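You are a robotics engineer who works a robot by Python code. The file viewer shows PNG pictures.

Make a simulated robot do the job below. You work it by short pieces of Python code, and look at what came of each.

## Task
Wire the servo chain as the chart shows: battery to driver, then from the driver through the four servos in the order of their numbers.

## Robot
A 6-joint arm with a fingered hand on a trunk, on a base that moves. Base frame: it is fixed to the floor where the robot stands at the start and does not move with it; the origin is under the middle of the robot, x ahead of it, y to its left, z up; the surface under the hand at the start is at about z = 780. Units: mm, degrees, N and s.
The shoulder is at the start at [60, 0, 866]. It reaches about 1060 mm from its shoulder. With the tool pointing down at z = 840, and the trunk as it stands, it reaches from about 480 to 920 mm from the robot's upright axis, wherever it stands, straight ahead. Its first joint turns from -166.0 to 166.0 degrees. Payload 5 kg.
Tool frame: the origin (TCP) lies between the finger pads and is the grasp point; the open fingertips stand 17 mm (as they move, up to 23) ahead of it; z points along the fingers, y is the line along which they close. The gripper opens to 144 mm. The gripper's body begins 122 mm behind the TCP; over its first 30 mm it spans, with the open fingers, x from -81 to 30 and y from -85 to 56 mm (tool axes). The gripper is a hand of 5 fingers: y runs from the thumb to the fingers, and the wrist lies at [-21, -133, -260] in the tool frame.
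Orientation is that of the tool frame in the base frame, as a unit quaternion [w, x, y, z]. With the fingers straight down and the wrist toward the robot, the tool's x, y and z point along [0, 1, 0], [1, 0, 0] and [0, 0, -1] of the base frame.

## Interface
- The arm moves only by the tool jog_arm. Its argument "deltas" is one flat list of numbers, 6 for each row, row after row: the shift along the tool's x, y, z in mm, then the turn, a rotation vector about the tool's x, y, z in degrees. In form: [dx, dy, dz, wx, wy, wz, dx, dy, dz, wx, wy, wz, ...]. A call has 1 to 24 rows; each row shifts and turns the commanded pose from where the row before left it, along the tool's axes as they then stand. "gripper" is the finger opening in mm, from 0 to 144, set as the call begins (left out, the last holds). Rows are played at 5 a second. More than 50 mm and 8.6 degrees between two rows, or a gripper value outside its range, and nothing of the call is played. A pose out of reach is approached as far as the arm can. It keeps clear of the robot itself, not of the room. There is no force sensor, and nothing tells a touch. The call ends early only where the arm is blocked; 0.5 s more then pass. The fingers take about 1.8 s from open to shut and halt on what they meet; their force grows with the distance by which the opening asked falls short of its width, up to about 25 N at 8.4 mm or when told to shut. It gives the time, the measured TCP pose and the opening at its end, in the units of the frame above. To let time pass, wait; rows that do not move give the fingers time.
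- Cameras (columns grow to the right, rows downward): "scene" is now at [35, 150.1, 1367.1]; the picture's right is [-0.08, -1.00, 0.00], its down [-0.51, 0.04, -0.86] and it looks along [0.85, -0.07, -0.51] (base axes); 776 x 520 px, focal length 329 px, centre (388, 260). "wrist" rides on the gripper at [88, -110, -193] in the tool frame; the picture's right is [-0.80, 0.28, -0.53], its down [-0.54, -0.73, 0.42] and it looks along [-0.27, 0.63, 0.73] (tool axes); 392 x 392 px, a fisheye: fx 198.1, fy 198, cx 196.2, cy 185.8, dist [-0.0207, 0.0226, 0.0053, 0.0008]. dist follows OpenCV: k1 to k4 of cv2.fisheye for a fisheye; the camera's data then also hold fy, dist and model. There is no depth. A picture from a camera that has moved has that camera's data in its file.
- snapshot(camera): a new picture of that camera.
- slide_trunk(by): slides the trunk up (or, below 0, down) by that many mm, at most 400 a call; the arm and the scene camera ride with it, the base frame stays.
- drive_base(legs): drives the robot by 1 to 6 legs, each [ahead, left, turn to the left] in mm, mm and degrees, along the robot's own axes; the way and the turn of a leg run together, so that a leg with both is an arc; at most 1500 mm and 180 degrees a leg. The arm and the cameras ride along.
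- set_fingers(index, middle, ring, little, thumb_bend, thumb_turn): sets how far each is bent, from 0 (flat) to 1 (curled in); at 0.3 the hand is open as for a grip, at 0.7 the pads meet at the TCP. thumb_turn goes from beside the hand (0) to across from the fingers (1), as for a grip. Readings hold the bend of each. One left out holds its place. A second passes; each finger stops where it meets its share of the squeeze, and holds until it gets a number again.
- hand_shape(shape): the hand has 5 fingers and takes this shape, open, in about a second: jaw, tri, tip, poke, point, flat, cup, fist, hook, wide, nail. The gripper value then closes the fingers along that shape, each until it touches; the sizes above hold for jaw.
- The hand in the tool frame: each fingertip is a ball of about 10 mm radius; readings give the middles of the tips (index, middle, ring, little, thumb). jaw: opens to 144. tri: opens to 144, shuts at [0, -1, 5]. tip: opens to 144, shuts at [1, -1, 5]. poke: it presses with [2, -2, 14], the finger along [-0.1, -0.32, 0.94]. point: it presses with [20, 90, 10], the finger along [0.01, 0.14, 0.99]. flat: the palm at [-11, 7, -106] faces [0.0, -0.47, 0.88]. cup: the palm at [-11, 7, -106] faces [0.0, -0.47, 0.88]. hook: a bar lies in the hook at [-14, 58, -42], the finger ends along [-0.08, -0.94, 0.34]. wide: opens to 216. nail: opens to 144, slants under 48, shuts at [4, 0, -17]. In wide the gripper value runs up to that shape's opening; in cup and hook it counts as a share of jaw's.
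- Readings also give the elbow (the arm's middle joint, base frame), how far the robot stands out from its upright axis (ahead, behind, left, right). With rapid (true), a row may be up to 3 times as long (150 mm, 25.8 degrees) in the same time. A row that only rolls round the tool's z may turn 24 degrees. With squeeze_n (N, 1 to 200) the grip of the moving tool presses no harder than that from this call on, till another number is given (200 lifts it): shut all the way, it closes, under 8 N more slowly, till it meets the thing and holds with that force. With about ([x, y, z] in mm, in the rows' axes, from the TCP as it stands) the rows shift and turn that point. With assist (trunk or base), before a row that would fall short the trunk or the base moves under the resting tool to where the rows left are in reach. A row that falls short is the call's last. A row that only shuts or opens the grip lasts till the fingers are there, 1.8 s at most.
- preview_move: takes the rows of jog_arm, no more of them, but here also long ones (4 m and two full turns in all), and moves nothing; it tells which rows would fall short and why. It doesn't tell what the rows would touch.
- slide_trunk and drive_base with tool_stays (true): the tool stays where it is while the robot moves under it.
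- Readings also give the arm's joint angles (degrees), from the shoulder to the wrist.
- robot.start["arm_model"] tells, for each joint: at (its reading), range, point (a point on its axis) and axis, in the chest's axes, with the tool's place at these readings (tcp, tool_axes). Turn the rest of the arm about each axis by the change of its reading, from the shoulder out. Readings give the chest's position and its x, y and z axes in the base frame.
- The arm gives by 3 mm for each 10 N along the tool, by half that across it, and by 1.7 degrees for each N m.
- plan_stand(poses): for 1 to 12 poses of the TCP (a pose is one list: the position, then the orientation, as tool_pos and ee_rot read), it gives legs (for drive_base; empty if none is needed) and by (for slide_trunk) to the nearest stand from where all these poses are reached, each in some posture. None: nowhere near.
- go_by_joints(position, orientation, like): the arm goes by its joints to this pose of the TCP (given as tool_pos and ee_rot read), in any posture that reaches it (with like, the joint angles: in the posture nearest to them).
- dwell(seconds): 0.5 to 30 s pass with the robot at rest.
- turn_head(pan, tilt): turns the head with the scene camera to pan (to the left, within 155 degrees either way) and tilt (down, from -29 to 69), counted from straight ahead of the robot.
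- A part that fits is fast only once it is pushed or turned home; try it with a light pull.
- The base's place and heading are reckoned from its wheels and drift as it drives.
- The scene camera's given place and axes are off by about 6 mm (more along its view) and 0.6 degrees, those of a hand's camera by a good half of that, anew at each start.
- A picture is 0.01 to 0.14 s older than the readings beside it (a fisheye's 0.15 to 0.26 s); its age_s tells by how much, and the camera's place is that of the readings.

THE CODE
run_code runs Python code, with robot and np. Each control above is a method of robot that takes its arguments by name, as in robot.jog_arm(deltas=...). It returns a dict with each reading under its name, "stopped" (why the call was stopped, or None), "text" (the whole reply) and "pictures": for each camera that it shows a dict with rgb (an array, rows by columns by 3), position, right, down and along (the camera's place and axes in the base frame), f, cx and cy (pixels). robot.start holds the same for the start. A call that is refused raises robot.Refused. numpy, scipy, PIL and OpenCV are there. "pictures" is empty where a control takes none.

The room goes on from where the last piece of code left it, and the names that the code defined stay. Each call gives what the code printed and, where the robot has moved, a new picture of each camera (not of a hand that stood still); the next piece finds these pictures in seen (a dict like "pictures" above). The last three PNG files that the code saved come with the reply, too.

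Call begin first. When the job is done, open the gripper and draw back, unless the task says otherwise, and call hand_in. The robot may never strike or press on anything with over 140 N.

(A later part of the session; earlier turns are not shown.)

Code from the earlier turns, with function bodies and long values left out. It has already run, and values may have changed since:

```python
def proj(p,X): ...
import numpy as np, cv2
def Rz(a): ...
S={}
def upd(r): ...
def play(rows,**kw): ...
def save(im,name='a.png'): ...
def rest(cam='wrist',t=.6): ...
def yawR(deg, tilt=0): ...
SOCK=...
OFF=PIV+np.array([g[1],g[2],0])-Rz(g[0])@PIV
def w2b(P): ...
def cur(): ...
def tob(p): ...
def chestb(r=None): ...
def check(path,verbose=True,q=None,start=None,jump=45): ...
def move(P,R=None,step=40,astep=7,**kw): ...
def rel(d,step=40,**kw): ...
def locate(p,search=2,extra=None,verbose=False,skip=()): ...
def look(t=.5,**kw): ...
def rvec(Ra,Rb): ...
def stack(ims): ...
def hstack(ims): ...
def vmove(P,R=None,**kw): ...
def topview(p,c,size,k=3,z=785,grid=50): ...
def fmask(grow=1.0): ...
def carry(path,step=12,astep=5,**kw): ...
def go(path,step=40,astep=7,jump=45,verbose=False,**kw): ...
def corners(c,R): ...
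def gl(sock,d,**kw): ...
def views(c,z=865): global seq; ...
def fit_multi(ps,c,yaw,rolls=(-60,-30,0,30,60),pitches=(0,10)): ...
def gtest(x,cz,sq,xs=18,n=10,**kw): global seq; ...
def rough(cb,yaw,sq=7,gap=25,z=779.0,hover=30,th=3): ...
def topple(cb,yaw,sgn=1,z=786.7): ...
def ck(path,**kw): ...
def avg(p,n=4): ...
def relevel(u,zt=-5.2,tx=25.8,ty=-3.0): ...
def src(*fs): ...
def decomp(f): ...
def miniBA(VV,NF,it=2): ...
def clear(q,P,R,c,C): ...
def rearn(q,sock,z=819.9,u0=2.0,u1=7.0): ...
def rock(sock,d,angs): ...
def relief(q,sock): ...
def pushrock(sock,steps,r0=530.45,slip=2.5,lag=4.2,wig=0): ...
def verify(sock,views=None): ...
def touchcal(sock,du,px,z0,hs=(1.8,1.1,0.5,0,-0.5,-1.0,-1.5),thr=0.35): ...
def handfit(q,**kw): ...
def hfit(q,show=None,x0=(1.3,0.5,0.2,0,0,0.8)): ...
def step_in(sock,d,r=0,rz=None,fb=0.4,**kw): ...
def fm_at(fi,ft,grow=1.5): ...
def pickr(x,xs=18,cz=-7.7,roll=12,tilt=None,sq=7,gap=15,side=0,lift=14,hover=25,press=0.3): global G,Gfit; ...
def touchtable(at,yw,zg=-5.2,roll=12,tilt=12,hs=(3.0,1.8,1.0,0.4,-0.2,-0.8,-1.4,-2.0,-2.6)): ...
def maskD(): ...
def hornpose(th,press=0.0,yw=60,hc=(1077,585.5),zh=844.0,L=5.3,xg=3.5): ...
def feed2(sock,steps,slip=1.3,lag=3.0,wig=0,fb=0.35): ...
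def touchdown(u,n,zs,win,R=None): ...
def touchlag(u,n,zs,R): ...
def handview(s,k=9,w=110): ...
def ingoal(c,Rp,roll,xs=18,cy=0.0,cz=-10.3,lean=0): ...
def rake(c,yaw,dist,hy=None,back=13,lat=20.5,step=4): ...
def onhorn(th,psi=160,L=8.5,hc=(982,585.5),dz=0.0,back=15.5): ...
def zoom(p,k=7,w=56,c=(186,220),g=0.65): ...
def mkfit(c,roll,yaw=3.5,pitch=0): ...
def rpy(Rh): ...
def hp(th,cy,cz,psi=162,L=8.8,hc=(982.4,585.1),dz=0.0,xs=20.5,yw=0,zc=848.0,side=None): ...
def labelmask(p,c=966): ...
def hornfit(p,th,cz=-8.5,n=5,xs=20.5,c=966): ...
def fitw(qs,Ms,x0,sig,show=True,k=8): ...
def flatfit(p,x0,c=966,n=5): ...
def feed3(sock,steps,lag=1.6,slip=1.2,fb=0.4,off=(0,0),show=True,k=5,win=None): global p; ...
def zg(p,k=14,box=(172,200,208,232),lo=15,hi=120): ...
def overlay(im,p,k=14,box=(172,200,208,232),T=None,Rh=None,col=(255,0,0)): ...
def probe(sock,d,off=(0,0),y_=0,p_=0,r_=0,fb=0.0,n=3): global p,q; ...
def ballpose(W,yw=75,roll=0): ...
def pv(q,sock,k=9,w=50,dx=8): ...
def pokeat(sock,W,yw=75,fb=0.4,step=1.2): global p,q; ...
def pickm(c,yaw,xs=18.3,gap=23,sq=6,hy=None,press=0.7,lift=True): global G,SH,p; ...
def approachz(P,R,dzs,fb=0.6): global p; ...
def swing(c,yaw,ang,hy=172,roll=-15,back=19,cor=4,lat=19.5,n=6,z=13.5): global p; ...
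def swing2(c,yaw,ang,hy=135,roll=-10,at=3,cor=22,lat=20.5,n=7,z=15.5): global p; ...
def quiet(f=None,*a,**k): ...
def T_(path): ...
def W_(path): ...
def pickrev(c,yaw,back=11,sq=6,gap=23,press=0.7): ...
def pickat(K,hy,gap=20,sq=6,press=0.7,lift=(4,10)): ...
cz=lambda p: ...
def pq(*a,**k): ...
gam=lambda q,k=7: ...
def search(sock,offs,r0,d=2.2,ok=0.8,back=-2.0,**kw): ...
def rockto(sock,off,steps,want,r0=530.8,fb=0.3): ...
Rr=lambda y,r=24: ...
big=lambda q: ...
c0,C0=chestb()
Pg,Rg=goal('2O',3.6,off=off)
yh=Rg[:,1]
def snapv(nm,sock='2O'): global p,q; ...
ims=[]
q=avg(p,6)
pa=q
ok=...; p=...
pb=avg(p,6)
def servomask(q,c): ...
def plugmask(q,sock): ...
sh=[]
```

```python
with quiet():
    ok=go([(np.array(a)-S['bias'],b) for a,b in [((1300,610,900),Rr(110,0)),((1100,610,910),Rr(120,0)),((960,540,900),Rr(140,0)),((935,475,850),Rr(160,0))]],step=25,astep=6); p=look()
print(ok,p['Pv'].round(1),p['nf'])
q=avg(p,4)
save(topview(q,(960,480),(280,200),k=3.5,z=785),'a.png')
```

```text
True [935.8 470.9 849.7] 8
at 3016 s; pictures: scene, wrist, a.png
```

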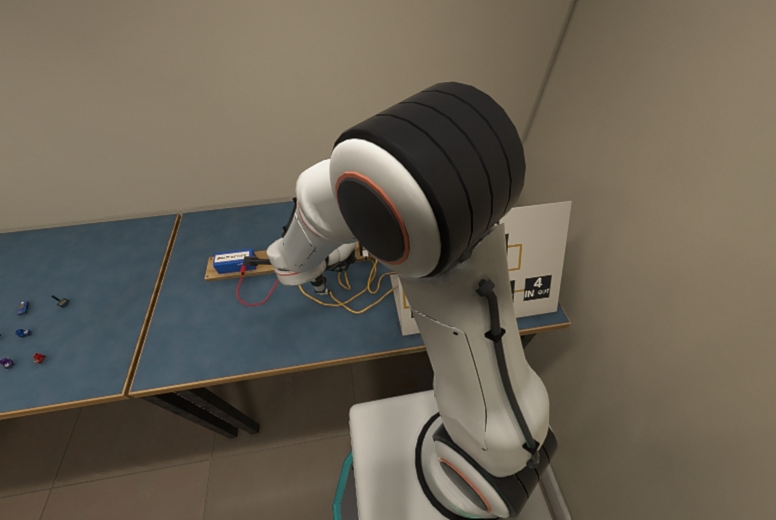

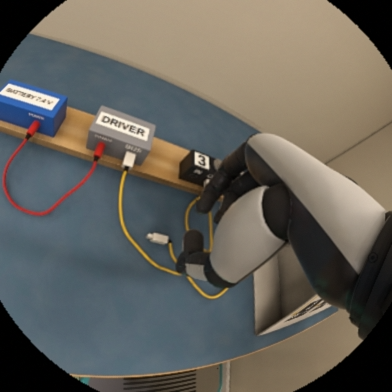

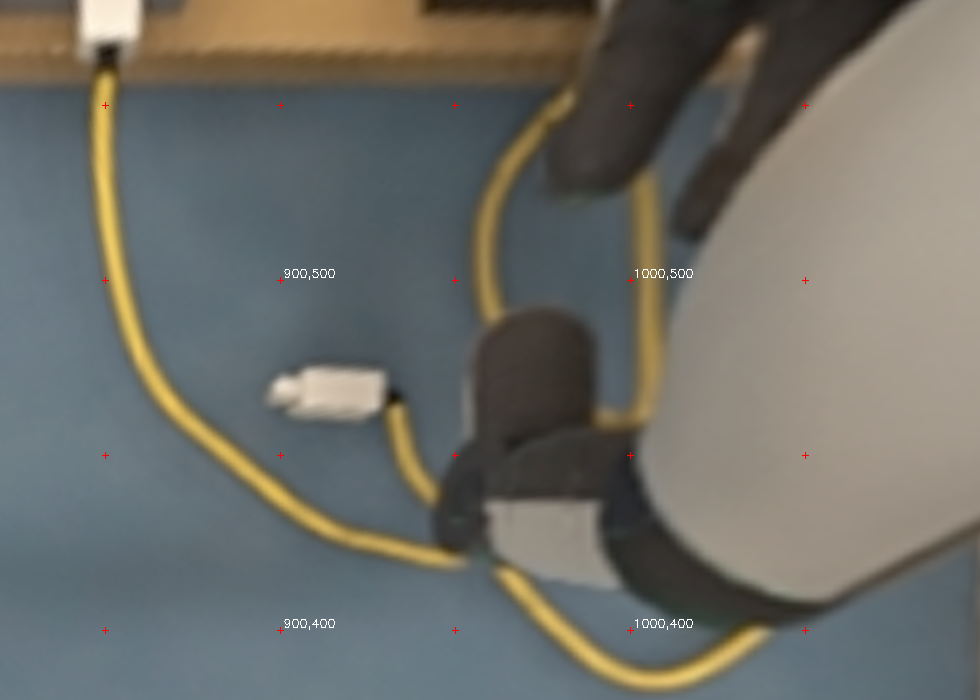

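```python
with quiet():
    ok=go([(np.array(a)-S['bias'],b) for a,b in [((935,478,825),Rr(170,0))]],step=15,astep=6); p=look()
pa=avg(p,5)
with quiet():
    ok=go([(np.array(a)-S['bias'],b) for a,b in [((935,455,825),Rr(115,0))]],step=15,astep=6); p=look()
pb=avg(p,5); print(pa['nf'],pb['nf'])
sh=[]
for r0_ in (-45,45,90):
    x,s_=fitw([pa,pb],[fmask(2)]*2,(905,468,786,180,0,r0_),(4,4,3,10,10,30),k=7); sh.append(hstack(s_))
save(stack(sh),'f.png')
save(hstack([topview(t,(930,455),(90,80),k=6,z=785) for t in (pa,pb)]),'a.png')
```

```text
6 7
[908.64 470.56 776.8  175.49  12.82 -39.24] cost 1485.7 1195
[904.46 466.32 787.61 189.78 -11.23  54.25] cost 2524.3 1079
[904.57 468.25 784.98 177.53   1.42  83.63] cost 1295.3 1018
at 3020 s; pictures: scene, wrist, f.png, a.png
```

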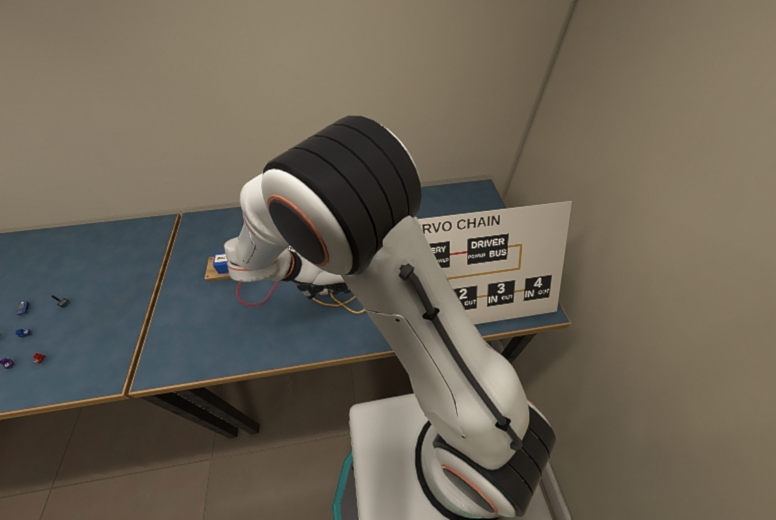

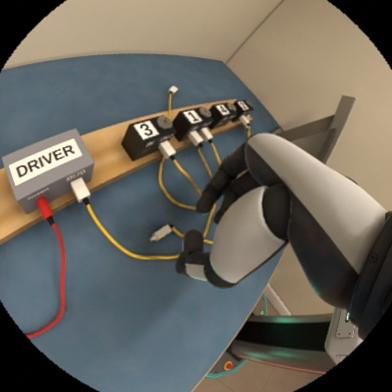

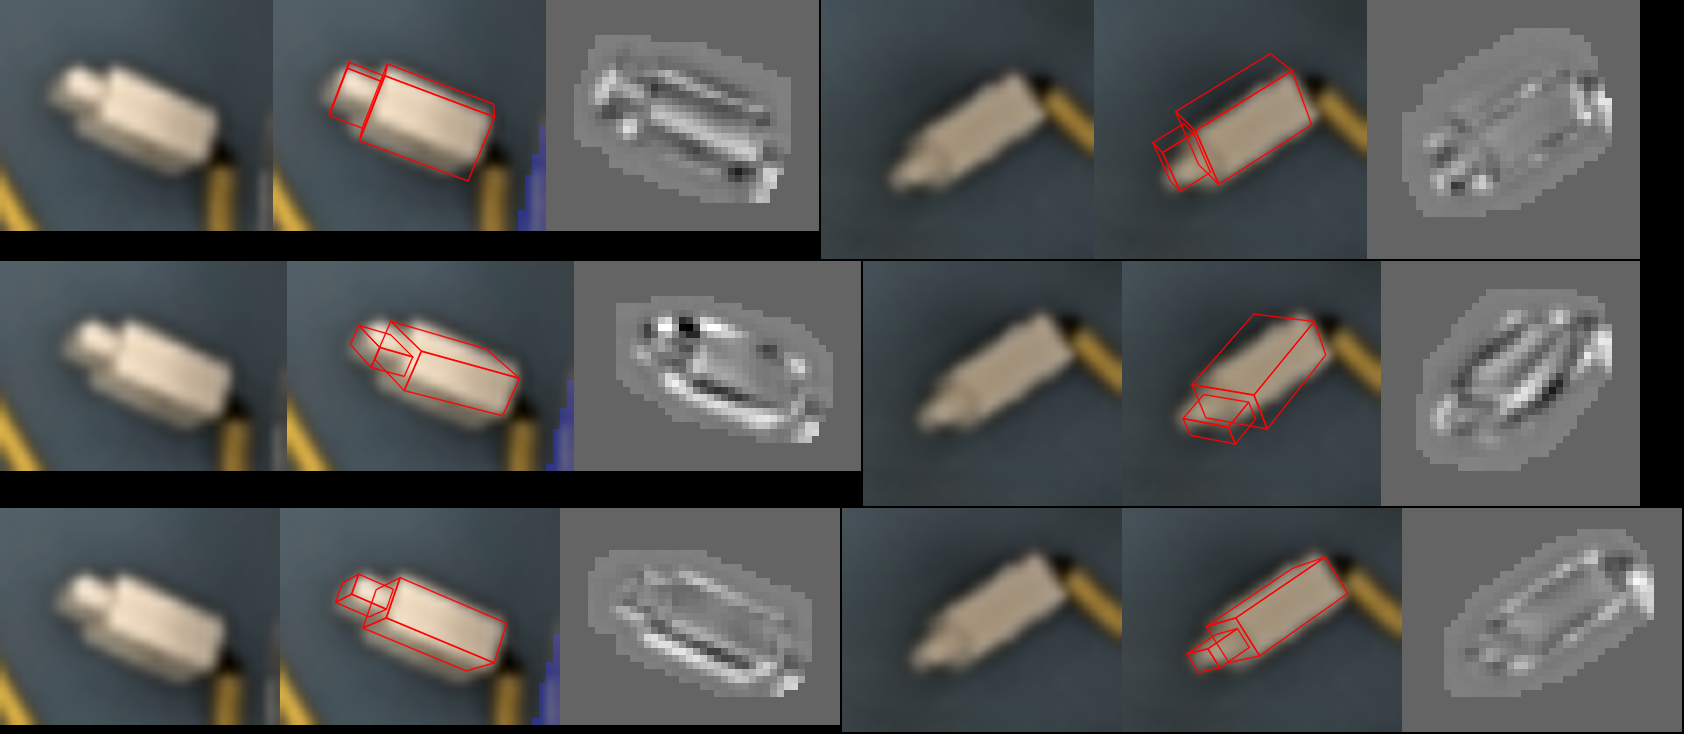

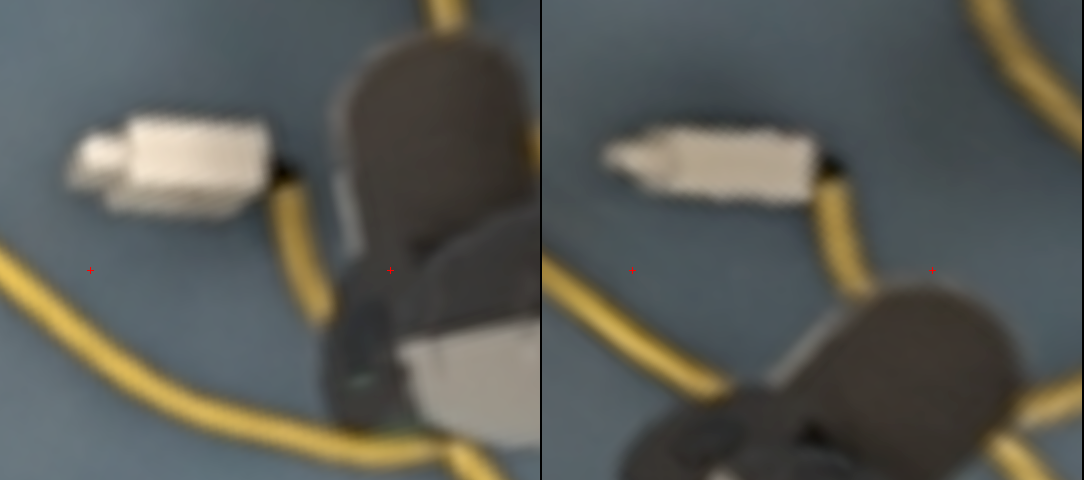

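```python
K=np.array([914.8,467.9])
with quiet(): go([(np.array([925,468,825.])-S['bias'],yawR(176))],step=15,astep=6)
print(W_([(np.array([919,468,775.])-S['bias'],yawR(176))]))
p=pickat(K,176.5,gap=18,sq=7,lift=(3,))
```

```text
(True, 0.0, {})
nf 6 [ 0.4  0.4 13.8]
1.5 [-0.4  -0.54  1.44] lag -0.40 6
0.3 [-0.43 -1.11  0.52] lag 0.00 6
-0.7 [-0.28 -0.11 -0.57] lag 0.00 6
-1.7 [-0.4   0.18 -0.82] lag 0.90 6
gap 7.4
gap 6.1
at 3034 s; pictures: scene, wrist, a.png
```

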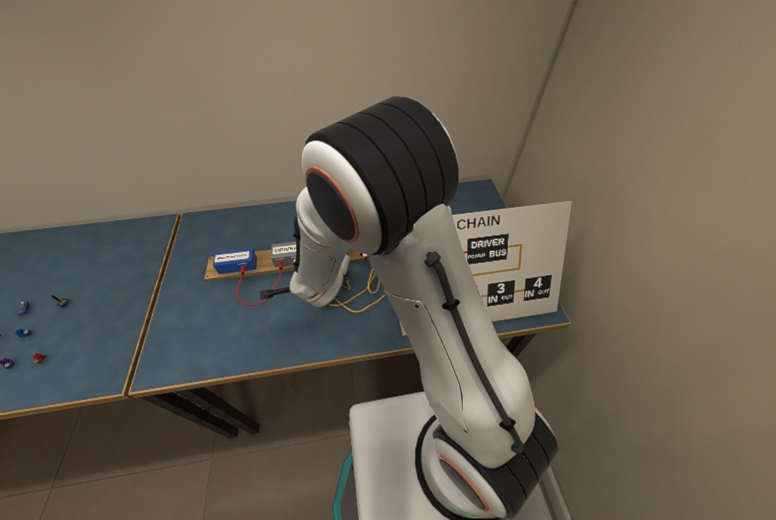

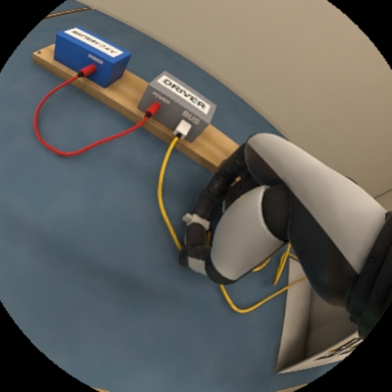

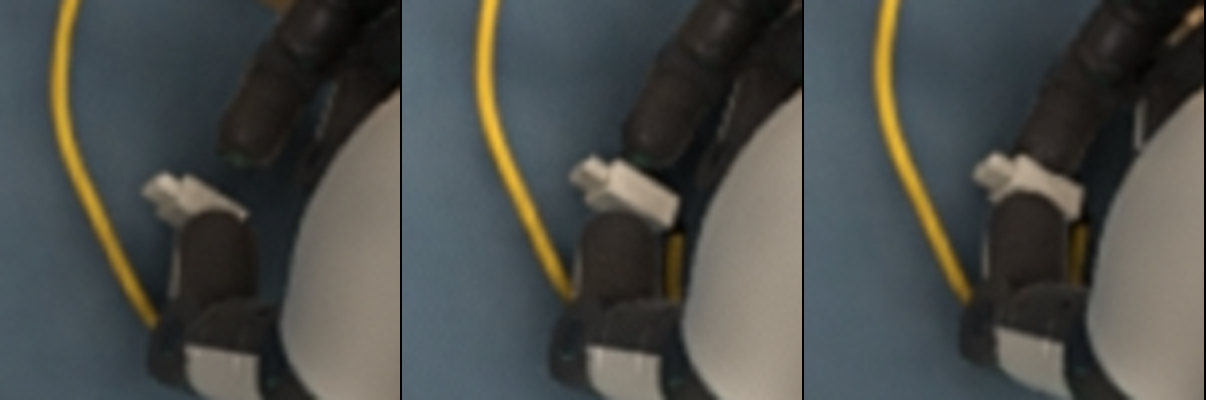

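```python
S['th']=3.0
with quiet(): S['bias']=p['Pv']-S['cmd'][0]
ims=[]
def bootpose(B,yw,z,r=0):
    R=Rr(yw,r); return np.array([B[0],B[1],z])-R@np.array([-13,-1,0])*[1,1,0],R
for B,yw,z in (((930,469),170,790),((922,472),140,797),((912,476),110,798),((905,478),80,798)):
    with quiet(): ok=carry([bootpose(B,yw,z)],step=5,astep=4); p=look()
    ims.append(cz(p)); print(ok,S['r']['finger_gap'])
save(hstack(ims),'a.png')
```

```text
Traceback (most recent call last):
  File "code447", line 8, in <module>
    with quiet(): ok=carry([bootpose(B,yw,z)],step=5,astep=4); p=look()
                     ~~~~~^^^^^^^^^^^^^^^^^^^^^^^^^^^^^^^^^^^
  File "code47", line 4, in carry
    if not check([(np.array(P,float)-S['bias'],R) for P,R in path],False): print('refused'); return False
           ~~~~~^^^^^^^^^^^^^^^^^^^^^^^^^^^^^^^^^^^^^^^^^^^^^^^^^^^^^^^^^
AttributeError: 'tuple' object has no attribute 'T'
at 3034 s; pictures: none, as the robot has not moved
```

```python
src(cur); src(chestb); src(upd); src(move)
import types
users=[k for k,v in globals().items() if isinstance(v,types.FunctionType) and 'B' in v.__code__.co_names]
print(users)
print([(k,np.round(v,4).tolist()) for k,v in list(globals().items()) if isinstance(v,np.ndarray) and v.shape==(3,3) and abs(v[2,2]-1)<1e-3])
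```

```text
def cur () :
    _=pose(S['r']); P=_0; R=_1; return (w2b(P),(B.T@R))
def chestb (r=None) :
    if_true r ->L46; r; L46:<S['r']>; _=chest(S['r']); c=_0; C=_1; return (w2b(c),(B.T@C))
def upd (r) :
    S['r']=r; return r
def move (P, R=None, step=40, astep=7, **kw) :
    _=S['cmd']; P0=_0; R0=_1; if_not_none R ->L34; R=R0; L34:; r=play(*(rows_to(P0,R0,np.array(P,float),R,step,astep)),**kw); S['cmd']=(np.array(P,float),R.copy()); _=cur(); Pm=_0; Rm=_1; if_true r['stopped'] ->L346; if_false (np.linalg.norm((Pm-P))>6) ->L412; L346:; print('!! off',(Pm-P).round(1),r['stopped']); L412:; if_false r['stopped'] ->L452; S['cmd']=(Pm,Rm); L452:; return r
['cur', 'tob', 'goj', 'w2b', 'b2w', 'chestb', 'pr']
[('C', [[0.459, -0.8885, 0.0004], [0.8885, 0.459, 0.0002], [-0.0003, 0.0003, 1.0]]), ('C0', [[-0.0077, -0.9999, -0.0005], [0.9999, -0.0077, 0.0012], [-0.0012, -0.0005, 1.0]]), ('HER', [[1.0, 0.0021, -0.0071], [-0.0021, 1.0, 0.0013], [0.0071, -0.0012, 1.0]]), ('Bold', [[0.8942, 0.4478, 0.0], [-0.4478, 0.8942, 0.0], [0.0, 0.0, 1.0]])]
at 3034 s; pictures: none, as the robot has not moved
```

```python
src(w2b); src(tob); src(rest); src(locate)
print({k:(np.round(v,3).tolist() if isinstance(v,np.ndarray) and v.size<10 else type(v).__name__) for k,v in p.items()})
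print(S['r']['tool_pos'],S['r']['ee_rot'],S['r']['robot x, y, heading'],S['r']['chest axes'],S['cmd'])
```

```text
def w2b (P) :
    return ((B.T@np.array(P,float))+OFF)
def tob (p) :
    o=dict(p); o['position']=w2b(p['position']); L62:<('right', 'down', 'along')>; k=next(('right', 'down', 'along')) else L156; o[k]=(B.T@np.array(p[k])); goto L62; L156:; if_false (p.get('model')=='fisheye') ->L306; R=ortho(camR(o)); o=withpose(o,(o['position']+(R@HET)),(R@HER)); L306:; return o
def rest (cam='wrist', t=0.6) :
    upd(robot.dwell(seconds=t)); return snap(cam)
def locate (p, search=2, extra=None, verbose=False, skip=()) :
    o0=p['position']; R0=camR(p); q=p; ident=withpose(p,(0, 0, 0),np.eye(3)); ob=[]; L146:<range(2)>; it=next(range(2)) else L1000; ob=[]; L198:<F.items()>; _=next(F.items()) else L440; n=_0; f=_1; if_true (n in skip) ->L306; if_false (np.linalg.norm((q['position']-f['X']))>450) ->L310; L306:; goto L198; L310:; if_false (it==0) ->L338; goto L340; L338:<search>; L340:<0>; t=q(f,search,0,extra); if_true t ->L370; goto L198; L370:<track>; if_true (t['cc']>0.9) ->L392; goto L198; L392:<track>; ob.append((n,f['X'],t)); goto L198; L440:<track>; track; if_true ob ->L464; goto L1004; L464:; L508:<ob>; o=next(ob) else L526; goto L508; L526:<o[1]>; o[1]; o=np.array; X=?(o); L588:<ob>; o=next(ob) else L612; goto L588; L612:<o[2]['uv']>; o[2]['uv']; o=np.array; UV=?(o); L674:<ob>; o=next(ob) else L698; goto L674; L698:<o[2]['L']>; o[2]['L']; o=np.array; L=?(o); f=<R=(R0@Rot.from_rotvec(np.radians(x[3:None])).as_matrix()); e=(proj(ident,(((X-o0)-x[None:3])@R))-UV); return np.r_[(np.einsum('nij,nj->ni',L,e).ravel(),(x[None:3]/0.7),(x[3:None]/0.06))]>; o=least_squares(f,np.zeros(6),loss='soft_l1',f_scale=2); q=withpose(p,(o0+o.x[None:3]),(R0@Rot.from_rotvec(np.radians(o.x[3:None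])).as_matrix())); goto L146; L1000:; L1004:; q=dict(q); q['Rv']=(camR(q)@CAMR.T); q['Pv']=(q['position']-(q['Rv']@CAMP)); q['nf']=len(ob); if_false verbose ->L1422; if_false ob ->L1422; L1210:<ob>; o_=next(ob) else L1228; goto L1210; L1228:<o_[0]>; o_[0]; o_=print; ?(o_,o.x.round(2),np.abs(o.fun[None:-6]).max().round(1)); L1422:; return q; SWAP; SWAP; o=?; RERAISE; SWAP; SWAP; o=?; RERAISE; SWAP; SWAP; o=?; RERAISE; SWAP; SWAP; o_=?; RERAISE
{'position': [827.252, 364.642, 967.404], 'right': [0.812, 0.246, 0.529], 'down': [0.505, -0.75, -0.427], 'along': [0.291, 0.614, -0.734], 'f': 'float', 'cx': 'float', 'cy': 'float', 'fy': 'float', 'dist': [-0.021, 0.023, 0.005, 0.001], 'model': 'str', 'age_s': 'float', 'rgb': 'ndarray', 'P': [919.865, 469.439, 775.0], 'R': [[-0.999, 0.05, -0.003], [0.05, 0.999, 0.003], [0.003, 0.003, -1.0]], 'Rv': [[-0.999, 0.051, -0.003], [0.051, 0.999, 0.006], [0.003, 0.005, -1.0]], 'Pv': [918.913, 469.31, 776.604], 'nf': 'int'}
[1037.8, 10.6, 775.0] [-0.001, 0.264, 0.965, 0.002] [996.5, -564.5, 62.7] [[0.4586, 0.8886, -0.0008], [-0.8886, 0.4586, -0.0011], [-0.0006, 0.0013, 1.0]] (array([920.81986766, 467.43445807, 771.48757122]), array([[-0.9981348 ,  0.06104854,  0.        ],
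       [ 0.06104854,  0.9981348 ,  0.        ],
       [ 0.        ,  0.        , -1.        ]]))
at 3034 s; pictures: none, as the robot has not moved
```

```python
raw=np.array(S['r']['tool_pos']); v=p['P']-OFF
beta=np.degrees(np.arctan2(raw[1],raw[0])-np.arctan2(v[1],v[0])); print(beta,np.hypot(*raw[:2]),np.hypot(*v[:2]),OFF)
B=Rz(beta); BSAVE=B.copy(); print(B.round(4))
print(cur()[0]-p['P'],rvec(cur()[1],p['R']),chestb()[0],c0)
```

```text
-27.738908383260615 1037.8541323326704 1037.8541323326704 [  6.26507558 -22.97988894   0.        ]
[[ 0.8851  0.4654  0.    ]
 [-0.4654  0.8851 -0.    ]
 [-0.      0.      1.    ]]
[0. 0. 0.] [ 0. -0.  0.] [1150.30331957  -58.13520583 1104.9       ] [1150.96025659  -57.45078363 1105.        ]
at 3034 s; pictures: none, as the robot has not moved
```

```python
import dis, builtins
def gl(code,acc):
    for i in dis.get_instructions(code):
        if i.opname=='LOAD_GLOBAL': acc.add(i.argval)
    for c_ in code.co_consts:
        if isinstance(c_,types.CodeType): gl(c_,acc)
    return acc
use={}
for k_,v_ in list(globals().items()):
    if isinstance(v_,types.FunctionType) and v_.__code__.co_filename.startswith('code'):
        for n_ in gl(v_.__code__,set()):
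            if n_ in globals() and not isinstance(globals()[n_],(types.ModuleType,type)) and (not callable(globals()[n_]) or n_ in ('T_','W_','Rr','cz','gam','big','f','pq','search')): use.setdefault(n_,[]).append(k_)
for n_,l_ in sorted(use.items()): print(n_,type(globals()[n_]).__name__,l_[:5])
```

```text
B ndarray ['pr']
BC ndarray ['ballpose', 'swing', 'swing2']
BOX list ['clear']
CAMP ndarray ['miniBA']
CAMR ndarray ['miniBA']
Ch ndarray ['onhorn']
DIM dict ['fit_free', 'pickx', 'fit_multi', 'pickr', 'mkfit']
F dict ['addf', 'gather', 'BA', 'miniBA']
FOFF ndarray ['maskD']
FZ ndarray ['pickr', 'ingoal', 'mkfit', 'rpy', 'hp']
G dict ['pickx', 'gtest', 'step_in', 'pushrock', 'touchcal']
G0 list ['init_view', 'BA']
Gfit dict ['pickr', 'handfit', 'hfit', 'touchtable']
HE ndarray ['BA']
N ndarray ['un']
OFF ndarray ['pr']
PIV ndarray ['gT', 'BA']
Pg ndarray ['snapv']
R0_ float64 ['feed2']
RZC float ['probe']
Rg ndarray ['relevel', 'touchdown', 'snapv']
Rh ndarray ['onhorn']
Rr function ['bootpose']
S dict ['pr', 'vmove', 'tips', 'st', 'held']
SH list ['pickm']
SOCK dict ['sockview', 'rearn', 'step_in', 'pushrock', 'relief']
U ndarray ['un']
V list ['init_view', 'BA', 'overlay']
W ndarray ['addf', 'gather', 'BA']
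WB tuple ['feed3']
WBOOT tuple ['probe', 'search']
WIXb tuple ['probe']
WN tuple ['touchcal']
WT tuple ['step_in', 'rock', 'pushrock', 'touchcal', 'feed2']
WTHb tuple ['probe']
ZC float ['flatfit']
ZT float ['fit_free', 'fit_multi', 'touchtable', 'rake', 'swing']
grp list ['init_view', 'BA']
ims list ['snapv']
keys list ['mk']
moving set ['BA']
p dict ['feed3', 'probe', 'pokeat', 'pickm', 'approachz']
pq function ['rockto']
q dict ['probe', 'snapv']
ref dict ['step_in', 'rock', 'pushrock', 'feed2', 'feed3']
robot Robot ['rest']
seq list ['st', 'pickx', 'gtest', 'step_in', 'rock']
at 3034 s; pictures: none, as the robot has not moved
```

```python
ims=[]
for bt,yw,z in (((930,469),170,790),((922,472),140,797),((912,476),110,798),((905,478),80,798)):
    with quiet(): ok=carry([bootpose(bt,yw,z)],step=5,astep=4); p=look()
    ims.append(cz(p)); print(ok,S['r']['finger_gap'],p['Pv'].round(1))
save(hstack(ims),'a.png')
```

```text
True 6.1 [917.1 471.6 789.8]
True 6.1 [912.7 480.5 796.5]
True 6.1 [907.7 488.3 797.4]
True 6.1 [908.  490.3 797.4]
at 3043 s; pictures: scene, wrist, a.png
```

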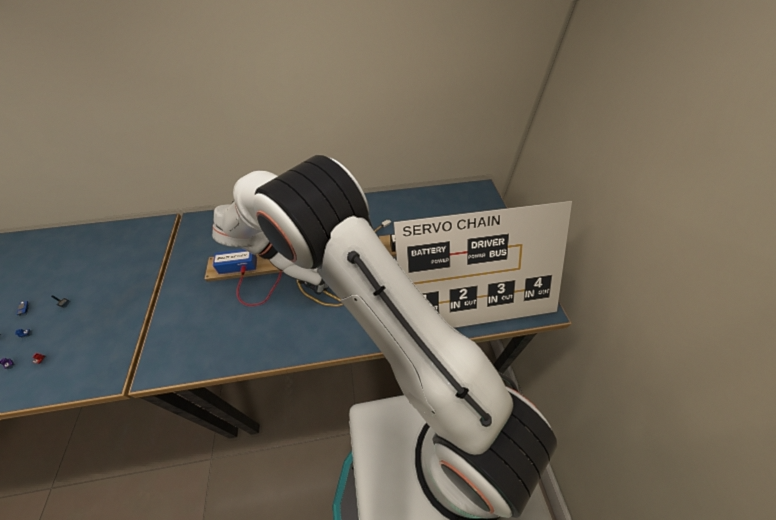

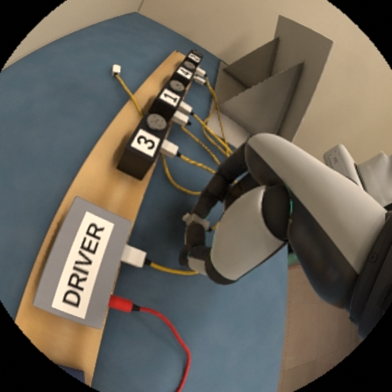

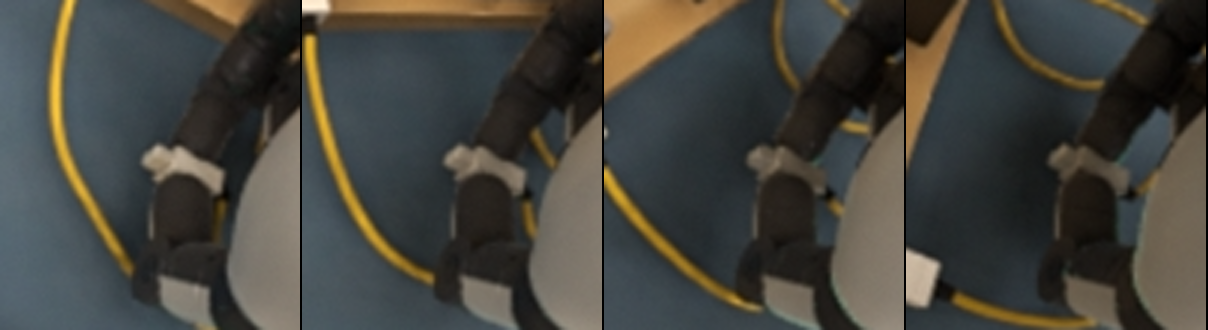

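```python
path=[((930,490,880),yawR(100)),((1000,505,1010),yawR(110)),((1100,530,1110),yawR(110)),((1215,535,1150),yawR(110)),((1235,530,1220),yawR(110)),((1235,525,1300),yawR(110))]
rest_=[((1000,500,1300),yawR(110)),((640,400,1290),yawR(130)),((630,370,1215),yawR(130)),((800,360,1030),yawR(120)),((930,360,880),yawR(110)),((990,360,800),yawR(100))]
ok,L=ck([(np.array(a)-S['bias'],b) for a,b in path+rest_]); print('\n'.join(L))
```

```text
[932. 488. 875.] q [-38.  34.  98. -59.  85. 111.] err 0.0 jump 7
  [1002.  503. 1005.] q [-31.  16. 104. -63.  87.  92.] err 0.0 jump 7
  [1102.  528. 1105.] q [-19.   8.  99. -65.  91.  74.] err 0.0 jump 6
  [1217.  533. 1145.] q [ -6.   3.  99. -63.  85.  62.] err 0.0 jump 5
  [1237.  528. 1215.] q [ -3.   2.  91. -64.  93.  51.] err 0.0 jump 11
  [1237.  523. 1295.] q [ -4.   3.  78. -69. 106.  39.] err 0.0 jump 7
  [1002.  498. 1295.] q [-31.  12.  68. -87. 133.  44.] err 0.0 jump 6
  [ 642.  398. 1285.] q [ -64.   44.   22. -115.  164.   20.] err 21.7 jump 8
  [ 632.  368. 1210.] q [ -66.   44.   32. -108.  160.   32.] err 9.7 jump 8
  [ 802.  358. 1025.] q [-59.  17.  99. -64. 102.  96.] err 0.0 jump 24
  [932. 358. 875.] q [-49.  19. 121. -57.  76. 120.] err 0.0 jump 7
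  [992. 358. 795.] q [-42.  28. 125. -56.  66. 134.] err 0.0 jump 7
  {'table': (42, 'knuckles'), 'board': (75, 'knuckles'), 'wall': (252, 'cam'), 'rwall': (233, 'knuckles'), 'chart': (29, 'knuckles')} False
at 3043 s; pictures: none, as the robot has not moved
```

```python
with quiet(): ok=carry(path[:4],step=12,astep=4); p=look()
print(ok,S['r']['finger_gap']); i1=p['rgb']
with quiet(): ok=carry(path[4:5],step=6,astep=4); p=look()
print(ok,S['r']['finger_gap'])
save(hstack([cv2.resize(i1[120:330,100:310],None,fx=3,fy=3),cv2.resize(p['rgb'][120:330,100:310],None,fx=3,fy=3)]),'a.png')
```

```text
True 6.1
True 6.1
at 3059 s; pictures: scene, wrist, a.png
```

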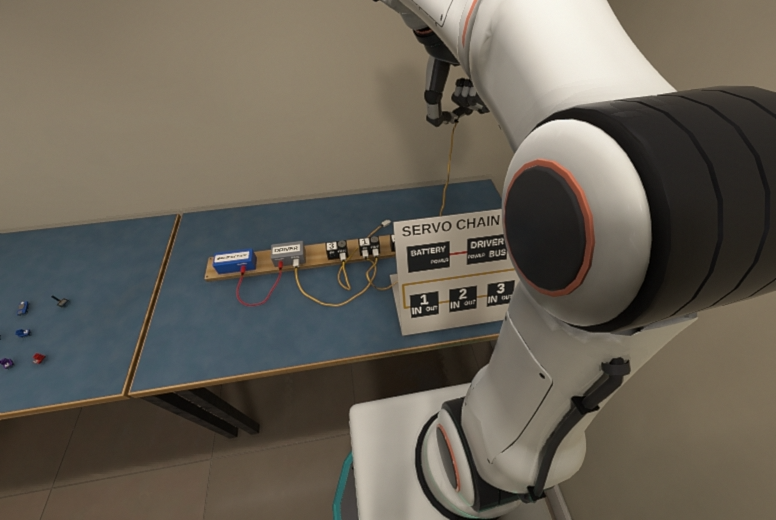

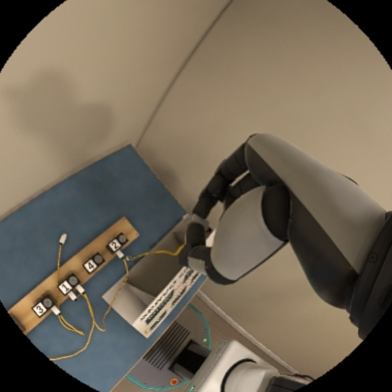

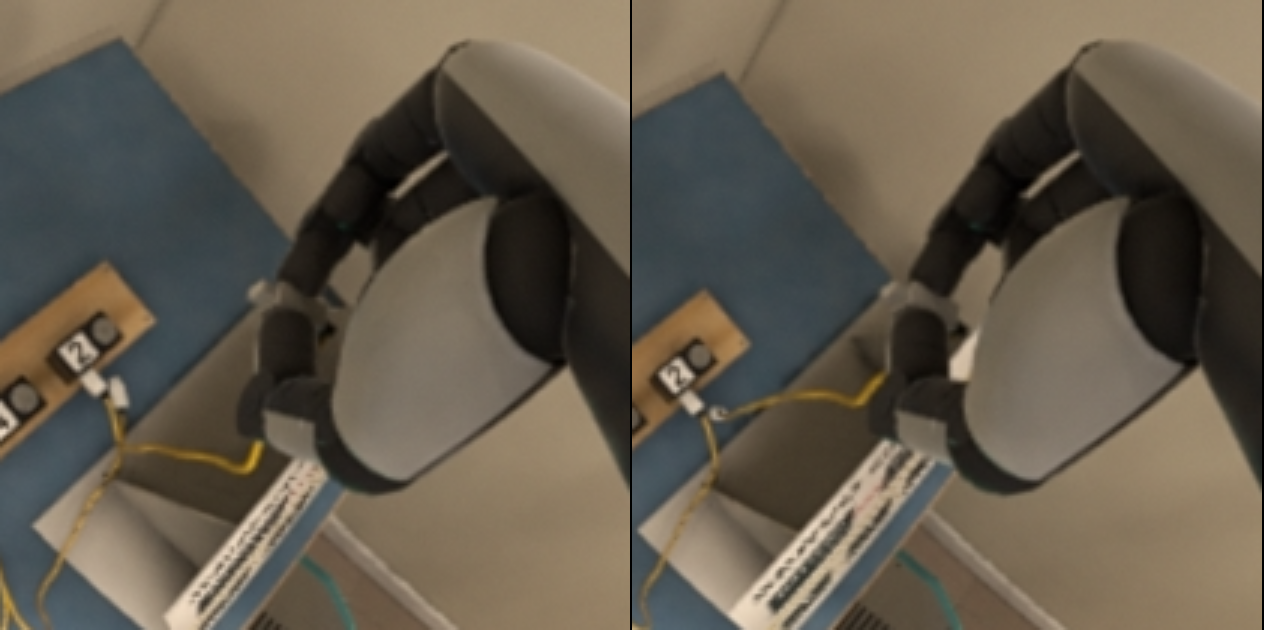

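```python
rest_=[((1235,535,1290),yawR(110)),((1060,535,1290),yawR(130)),((900,450,1280),yawR(150)),((760,380,1255),yawR(160))]
down_=[((750,370,1195),yawR(160)),((830,365,1090),yawR(140)),((920,360,960),yawR(120)),((990,360,850),yawR(100))]
ok,L=ck([(np.array(a)-S['bias'],b) for a,b in rest_+down_]); print('\n'.join(L))
if ok:
    with quiet(): ok=carry(rest_,step=10,astep=3); p=look(1.5)
    print(ok,S['r']['finger_gap'])
```

```text
[1237.  533. 1285.] q [ -4.   4.  79. -68. 104.  40.] err 0.0 jump 12
  [1062.  533. 1285.] q [-22.   4.  79. -68. 103.  40.] err 0.0 jump 5
  [ 902.  448. 1275.] q [-43.  -1.  86. -67. 101.  42.] err 0.0 jump 5
  [ 762.  378. 1250.] q [-59.   6.  82. -69. 104.  48.] err 0.0 jump 6
  [ 752.  368. 1190.] q [-61.   6.  90. -66.  96.  58.] err 0.0 jump 10
  [ 832.  363. 1085.] q [-57.   4. 107. -66.  93.  81.] err 0.0 jump 8
  [922. 358. 955.] q [-51.   9. 121. -61.  83. 107.] err 0.0 jump 9
  [992. 358. 845.] q [-42.  21. 125. -55.  72. 127.] err 0.0 jump 7
  {'table': (92, 'knuckles'), 'board': (194, 'knuckles'), 'wall': (252, 'cam'), 'rwall': (233, 'knuckles'), 'chart': (35, 'knuckles')} True
True 5.7
at 3076 s; pictures: scene, wrist
```

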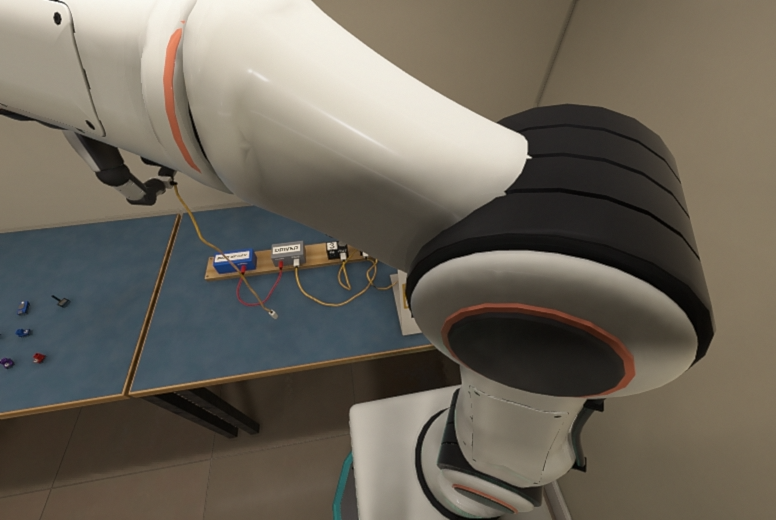

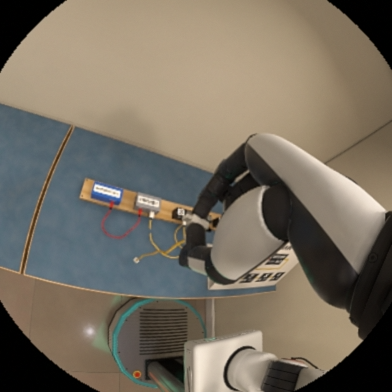

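```python
down_=[((660,375,1240),yawR(175)),((665,372,1200),yawR(175)),((740,368,1150),yawR(160)),((850,365,1050),yawR(140)),((940,362,930),yawR(120)),((995,360,830),yawR(100))]
ok,L=ck([(np.array(a)-S['bias'],b) for a,b in down_]); print('\n'.join(L))
if ok:
    with quiet(): ok=carry(down_[:1],step=8,astep=3); p=look(2); ok=ok and carry(down_[1:],step=10,astep=3); p=look()
    print(ok,S['r']['finger_gap'],p['Pv'].round(1),p['nf'])
    save(topview(p,(850,400),(500,260),k=2,z=783),'a.png')
```

```text
[ 662.  373. 1235.] q [-63.  14.  73. -63.  95.  43.] err 0.0 jump 5
  [ 667.  370. 1195.] q [-63.  13.  81. -62.  89.  49.] err 0.0 jump 8
  [ 742.  366. 1145.] q [-61.   7.  95. -65.  90.  64.] err 0.0 jump 8
  [ 852.  363. 1045.] q [-56.   3. 114. -64.  86.  87.] err 0.0 jump 8
  [942. 360. 925.] q [-48.  10. 125. -60.  76. 111.] err 0.0 jump 8
  [997. 358. 825.] q [-42.  23. 126. -56.  69. 130.] err 0.0 jump 10
  {'table': (72, 'knuckles'), 'board': (188, 'knuckles'), 'wall': (405, 'cam'), 'rwall': (329, 'upper'), 'chart': (27, 'knuckles')} True
True 5.4 [995.2 362.  826.5] 7
at 3100 s; pictures: scene, wrist, a.png
```

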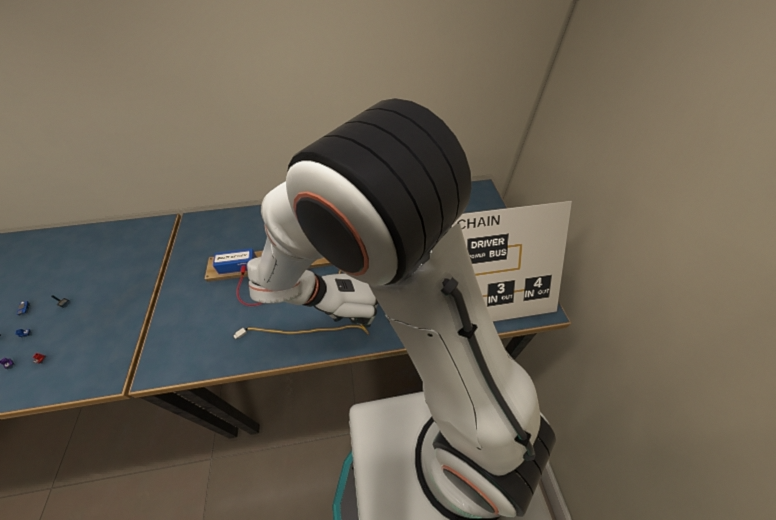

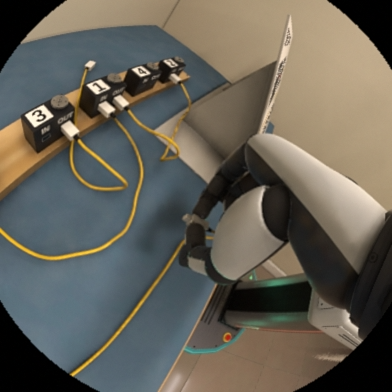

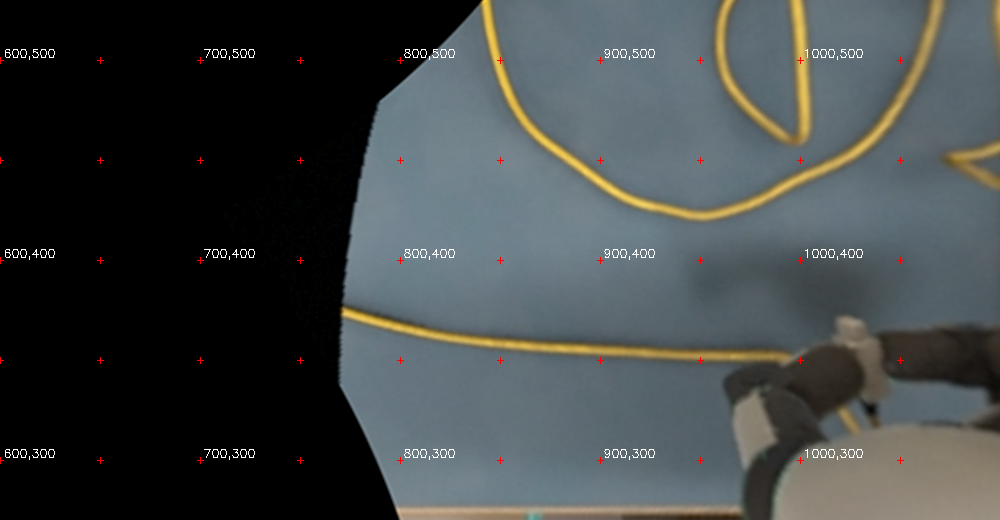

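```python
with quiet():
    S['bias']=p['Pv']-S['cmd'][0]
    R=Rr(88,20); K=np.array([1008,388,794.5])
    pa_=[(K+[0,0,25]-R@np.array([4.5,-1,-10.5]),R),(K-R@np.array([4.5,-1,-10.5]),R)]
print(W_([(a-S['bias'],b) for a,b in pa_]))
with quiet():
    ok=carry(pa_[:1],step=6,astep=3); p=look(); S['bias']=p['Pv']-S['cmd'][0]
    vmove(*pa_[1],step=3); p=look(); e=p['Pv']-pa_[1][0]
    play([[0]*6],gripper=22); p=look(); im0=cz(p)
    rel((0,0,15),step=3); vmove((1012,372,825),yawR(90),step=8); p=look()
print(ok,e.round(1))
save(hstack([im0,topview(p,(1005,375),(100,100),k=5,z=785)]),'a.png')
```

```text
(False, 0.0, {'chart': (-5, 'knuckles')})
False [ 1.  -1.1 -0.4]
at 3110 s; pictures: scene, wrist, a.png
```

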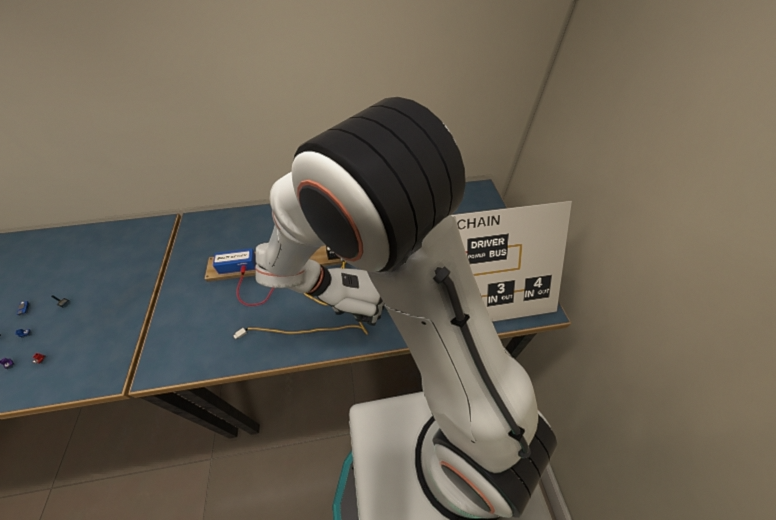

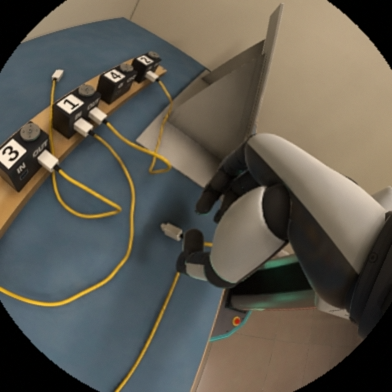

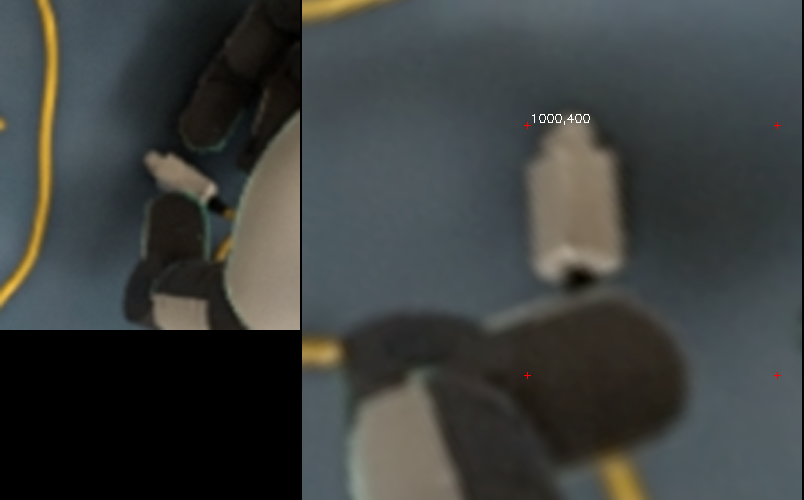

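```python
pa=avg(p,4)
x,s_=fitw([pa],[fmask(2)],(1007,393,786,92,0,100),(5,5,.7,15,8,20)); save(s_[0],'f.png')
def layflat(c,yw,sgn=1,seq_=((11,791),(18,788),(23,787.5),(27,787.5),(31,786.5),(34,784),(36,782.5))):
    a=np.radians(yw); cb=np.array(c[:2])-11*np.array([np.cos(a),np.sin(a)]); R=yawR(yw)
    f=lambda y,z: np.array([cb[0],cb[1],z])+R@np.array([-3.0,-sgn*y,0]); ims=[]
    if not check([(f(11,815)-S['bias'],R),(f(11,785)-S['bias'],R),(f(36,783)-S['bias'],R)],False): return None
    with quiet():
        vmove(f(11,815),R,step=10,astep=5,gripper=40); p=look(); S['bias']=p['Pv']-S['cmd'][0]
    for y,z in seq_:
        with quiet(): vmove(f(y,z),R,step=2 if y>11 else 5); p=look(0.5)
        e=p['Pv']-f(y,z); ims.append(cz(p))
        if e[2]>1.8: print('contact',y,z,e.round(1)); break
    robot.dwell(seconds=1)
    with quiet(): vmove(f(y,z+8),R,step=2); vmove(f(12,820),R,step=6); p=look(); ims.append(cz(p))
    save(stack([hstack(ims[:4]),hstack(ims[4:])]) if len(ims)>4 else hstack(ims),'a.png'); return p
p=layflat(x[:3],x[3])
```

```text
[1005.79  394.4   790.69   79.8    30.94   97.48] cost 475.8 540
at 3127 s; pictures: scene, wrist, f.png, a.png
```

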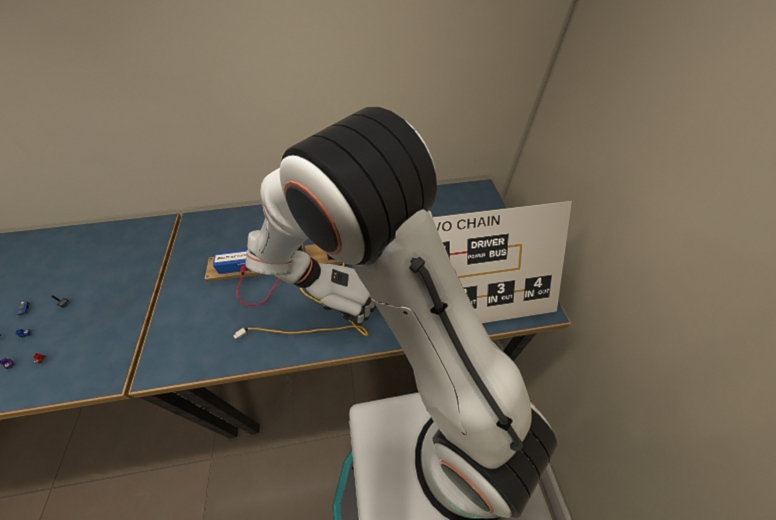

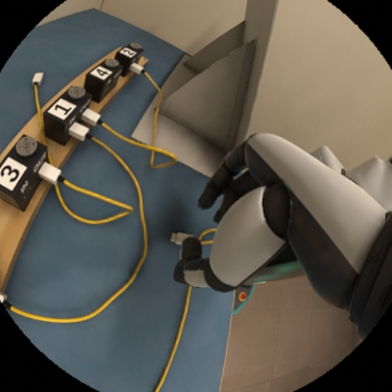

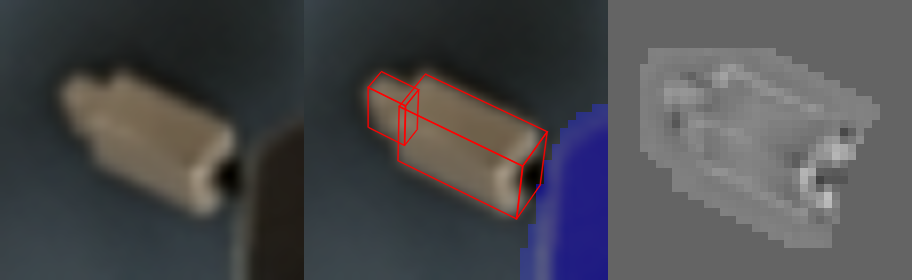

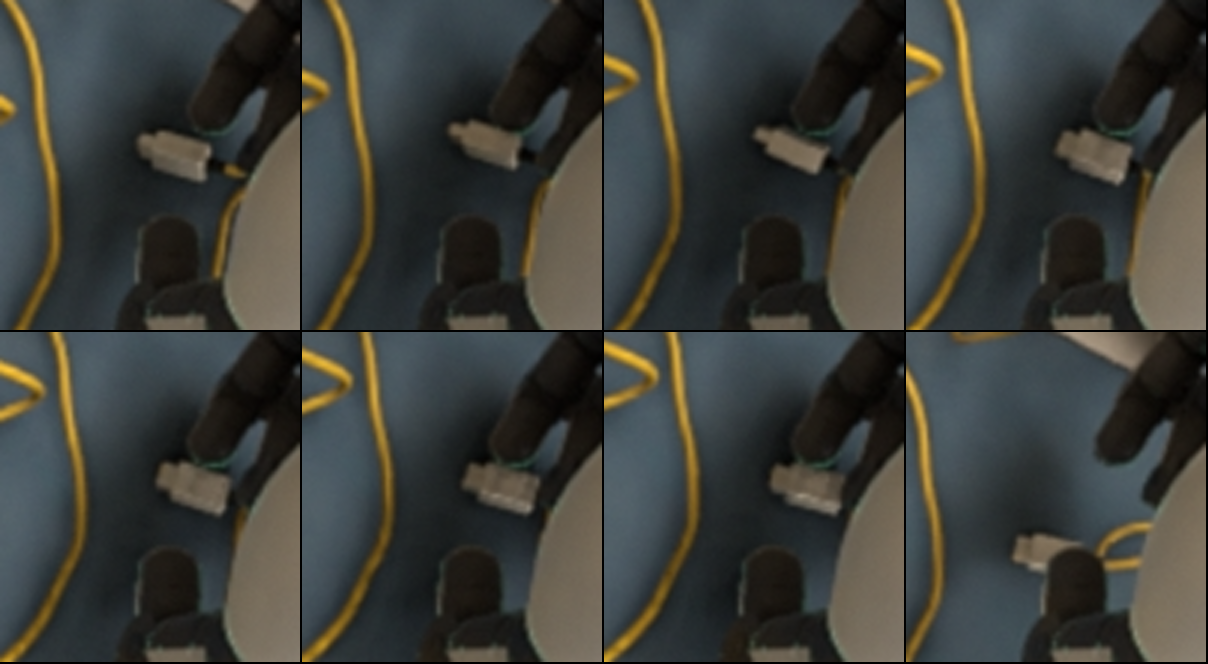

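```python
with quiet():
    ok=go([(np.array([1010,350,835.])-S['bias'],yawR(105))],step=10,astep=5); p=look()
pa=avg(p,4)
with quiet():
    ok=go([(np.array([1015,385,835.])-S['bias'],yawR(150))],step=10,astep=5); p=look()
pb=avg(p,4); print(ok)
save(hstack([topview(t,(1000,365),(110,110),k=5,z=783) for t in (pa,pb)]),'a.png')
x,s_=fitw([pa,pb],[fmask(2)]*2,(995,394,784,98,10,0),(6,6,3,15,15,20)); save(hstack(s_),'f.png')
```

```text
False
[939.17 403.05 893.73 114.64 -34.41  55.1 ] cost 5237.5 1885
at 3130 s; pictures: scene, wrist, a.png
```

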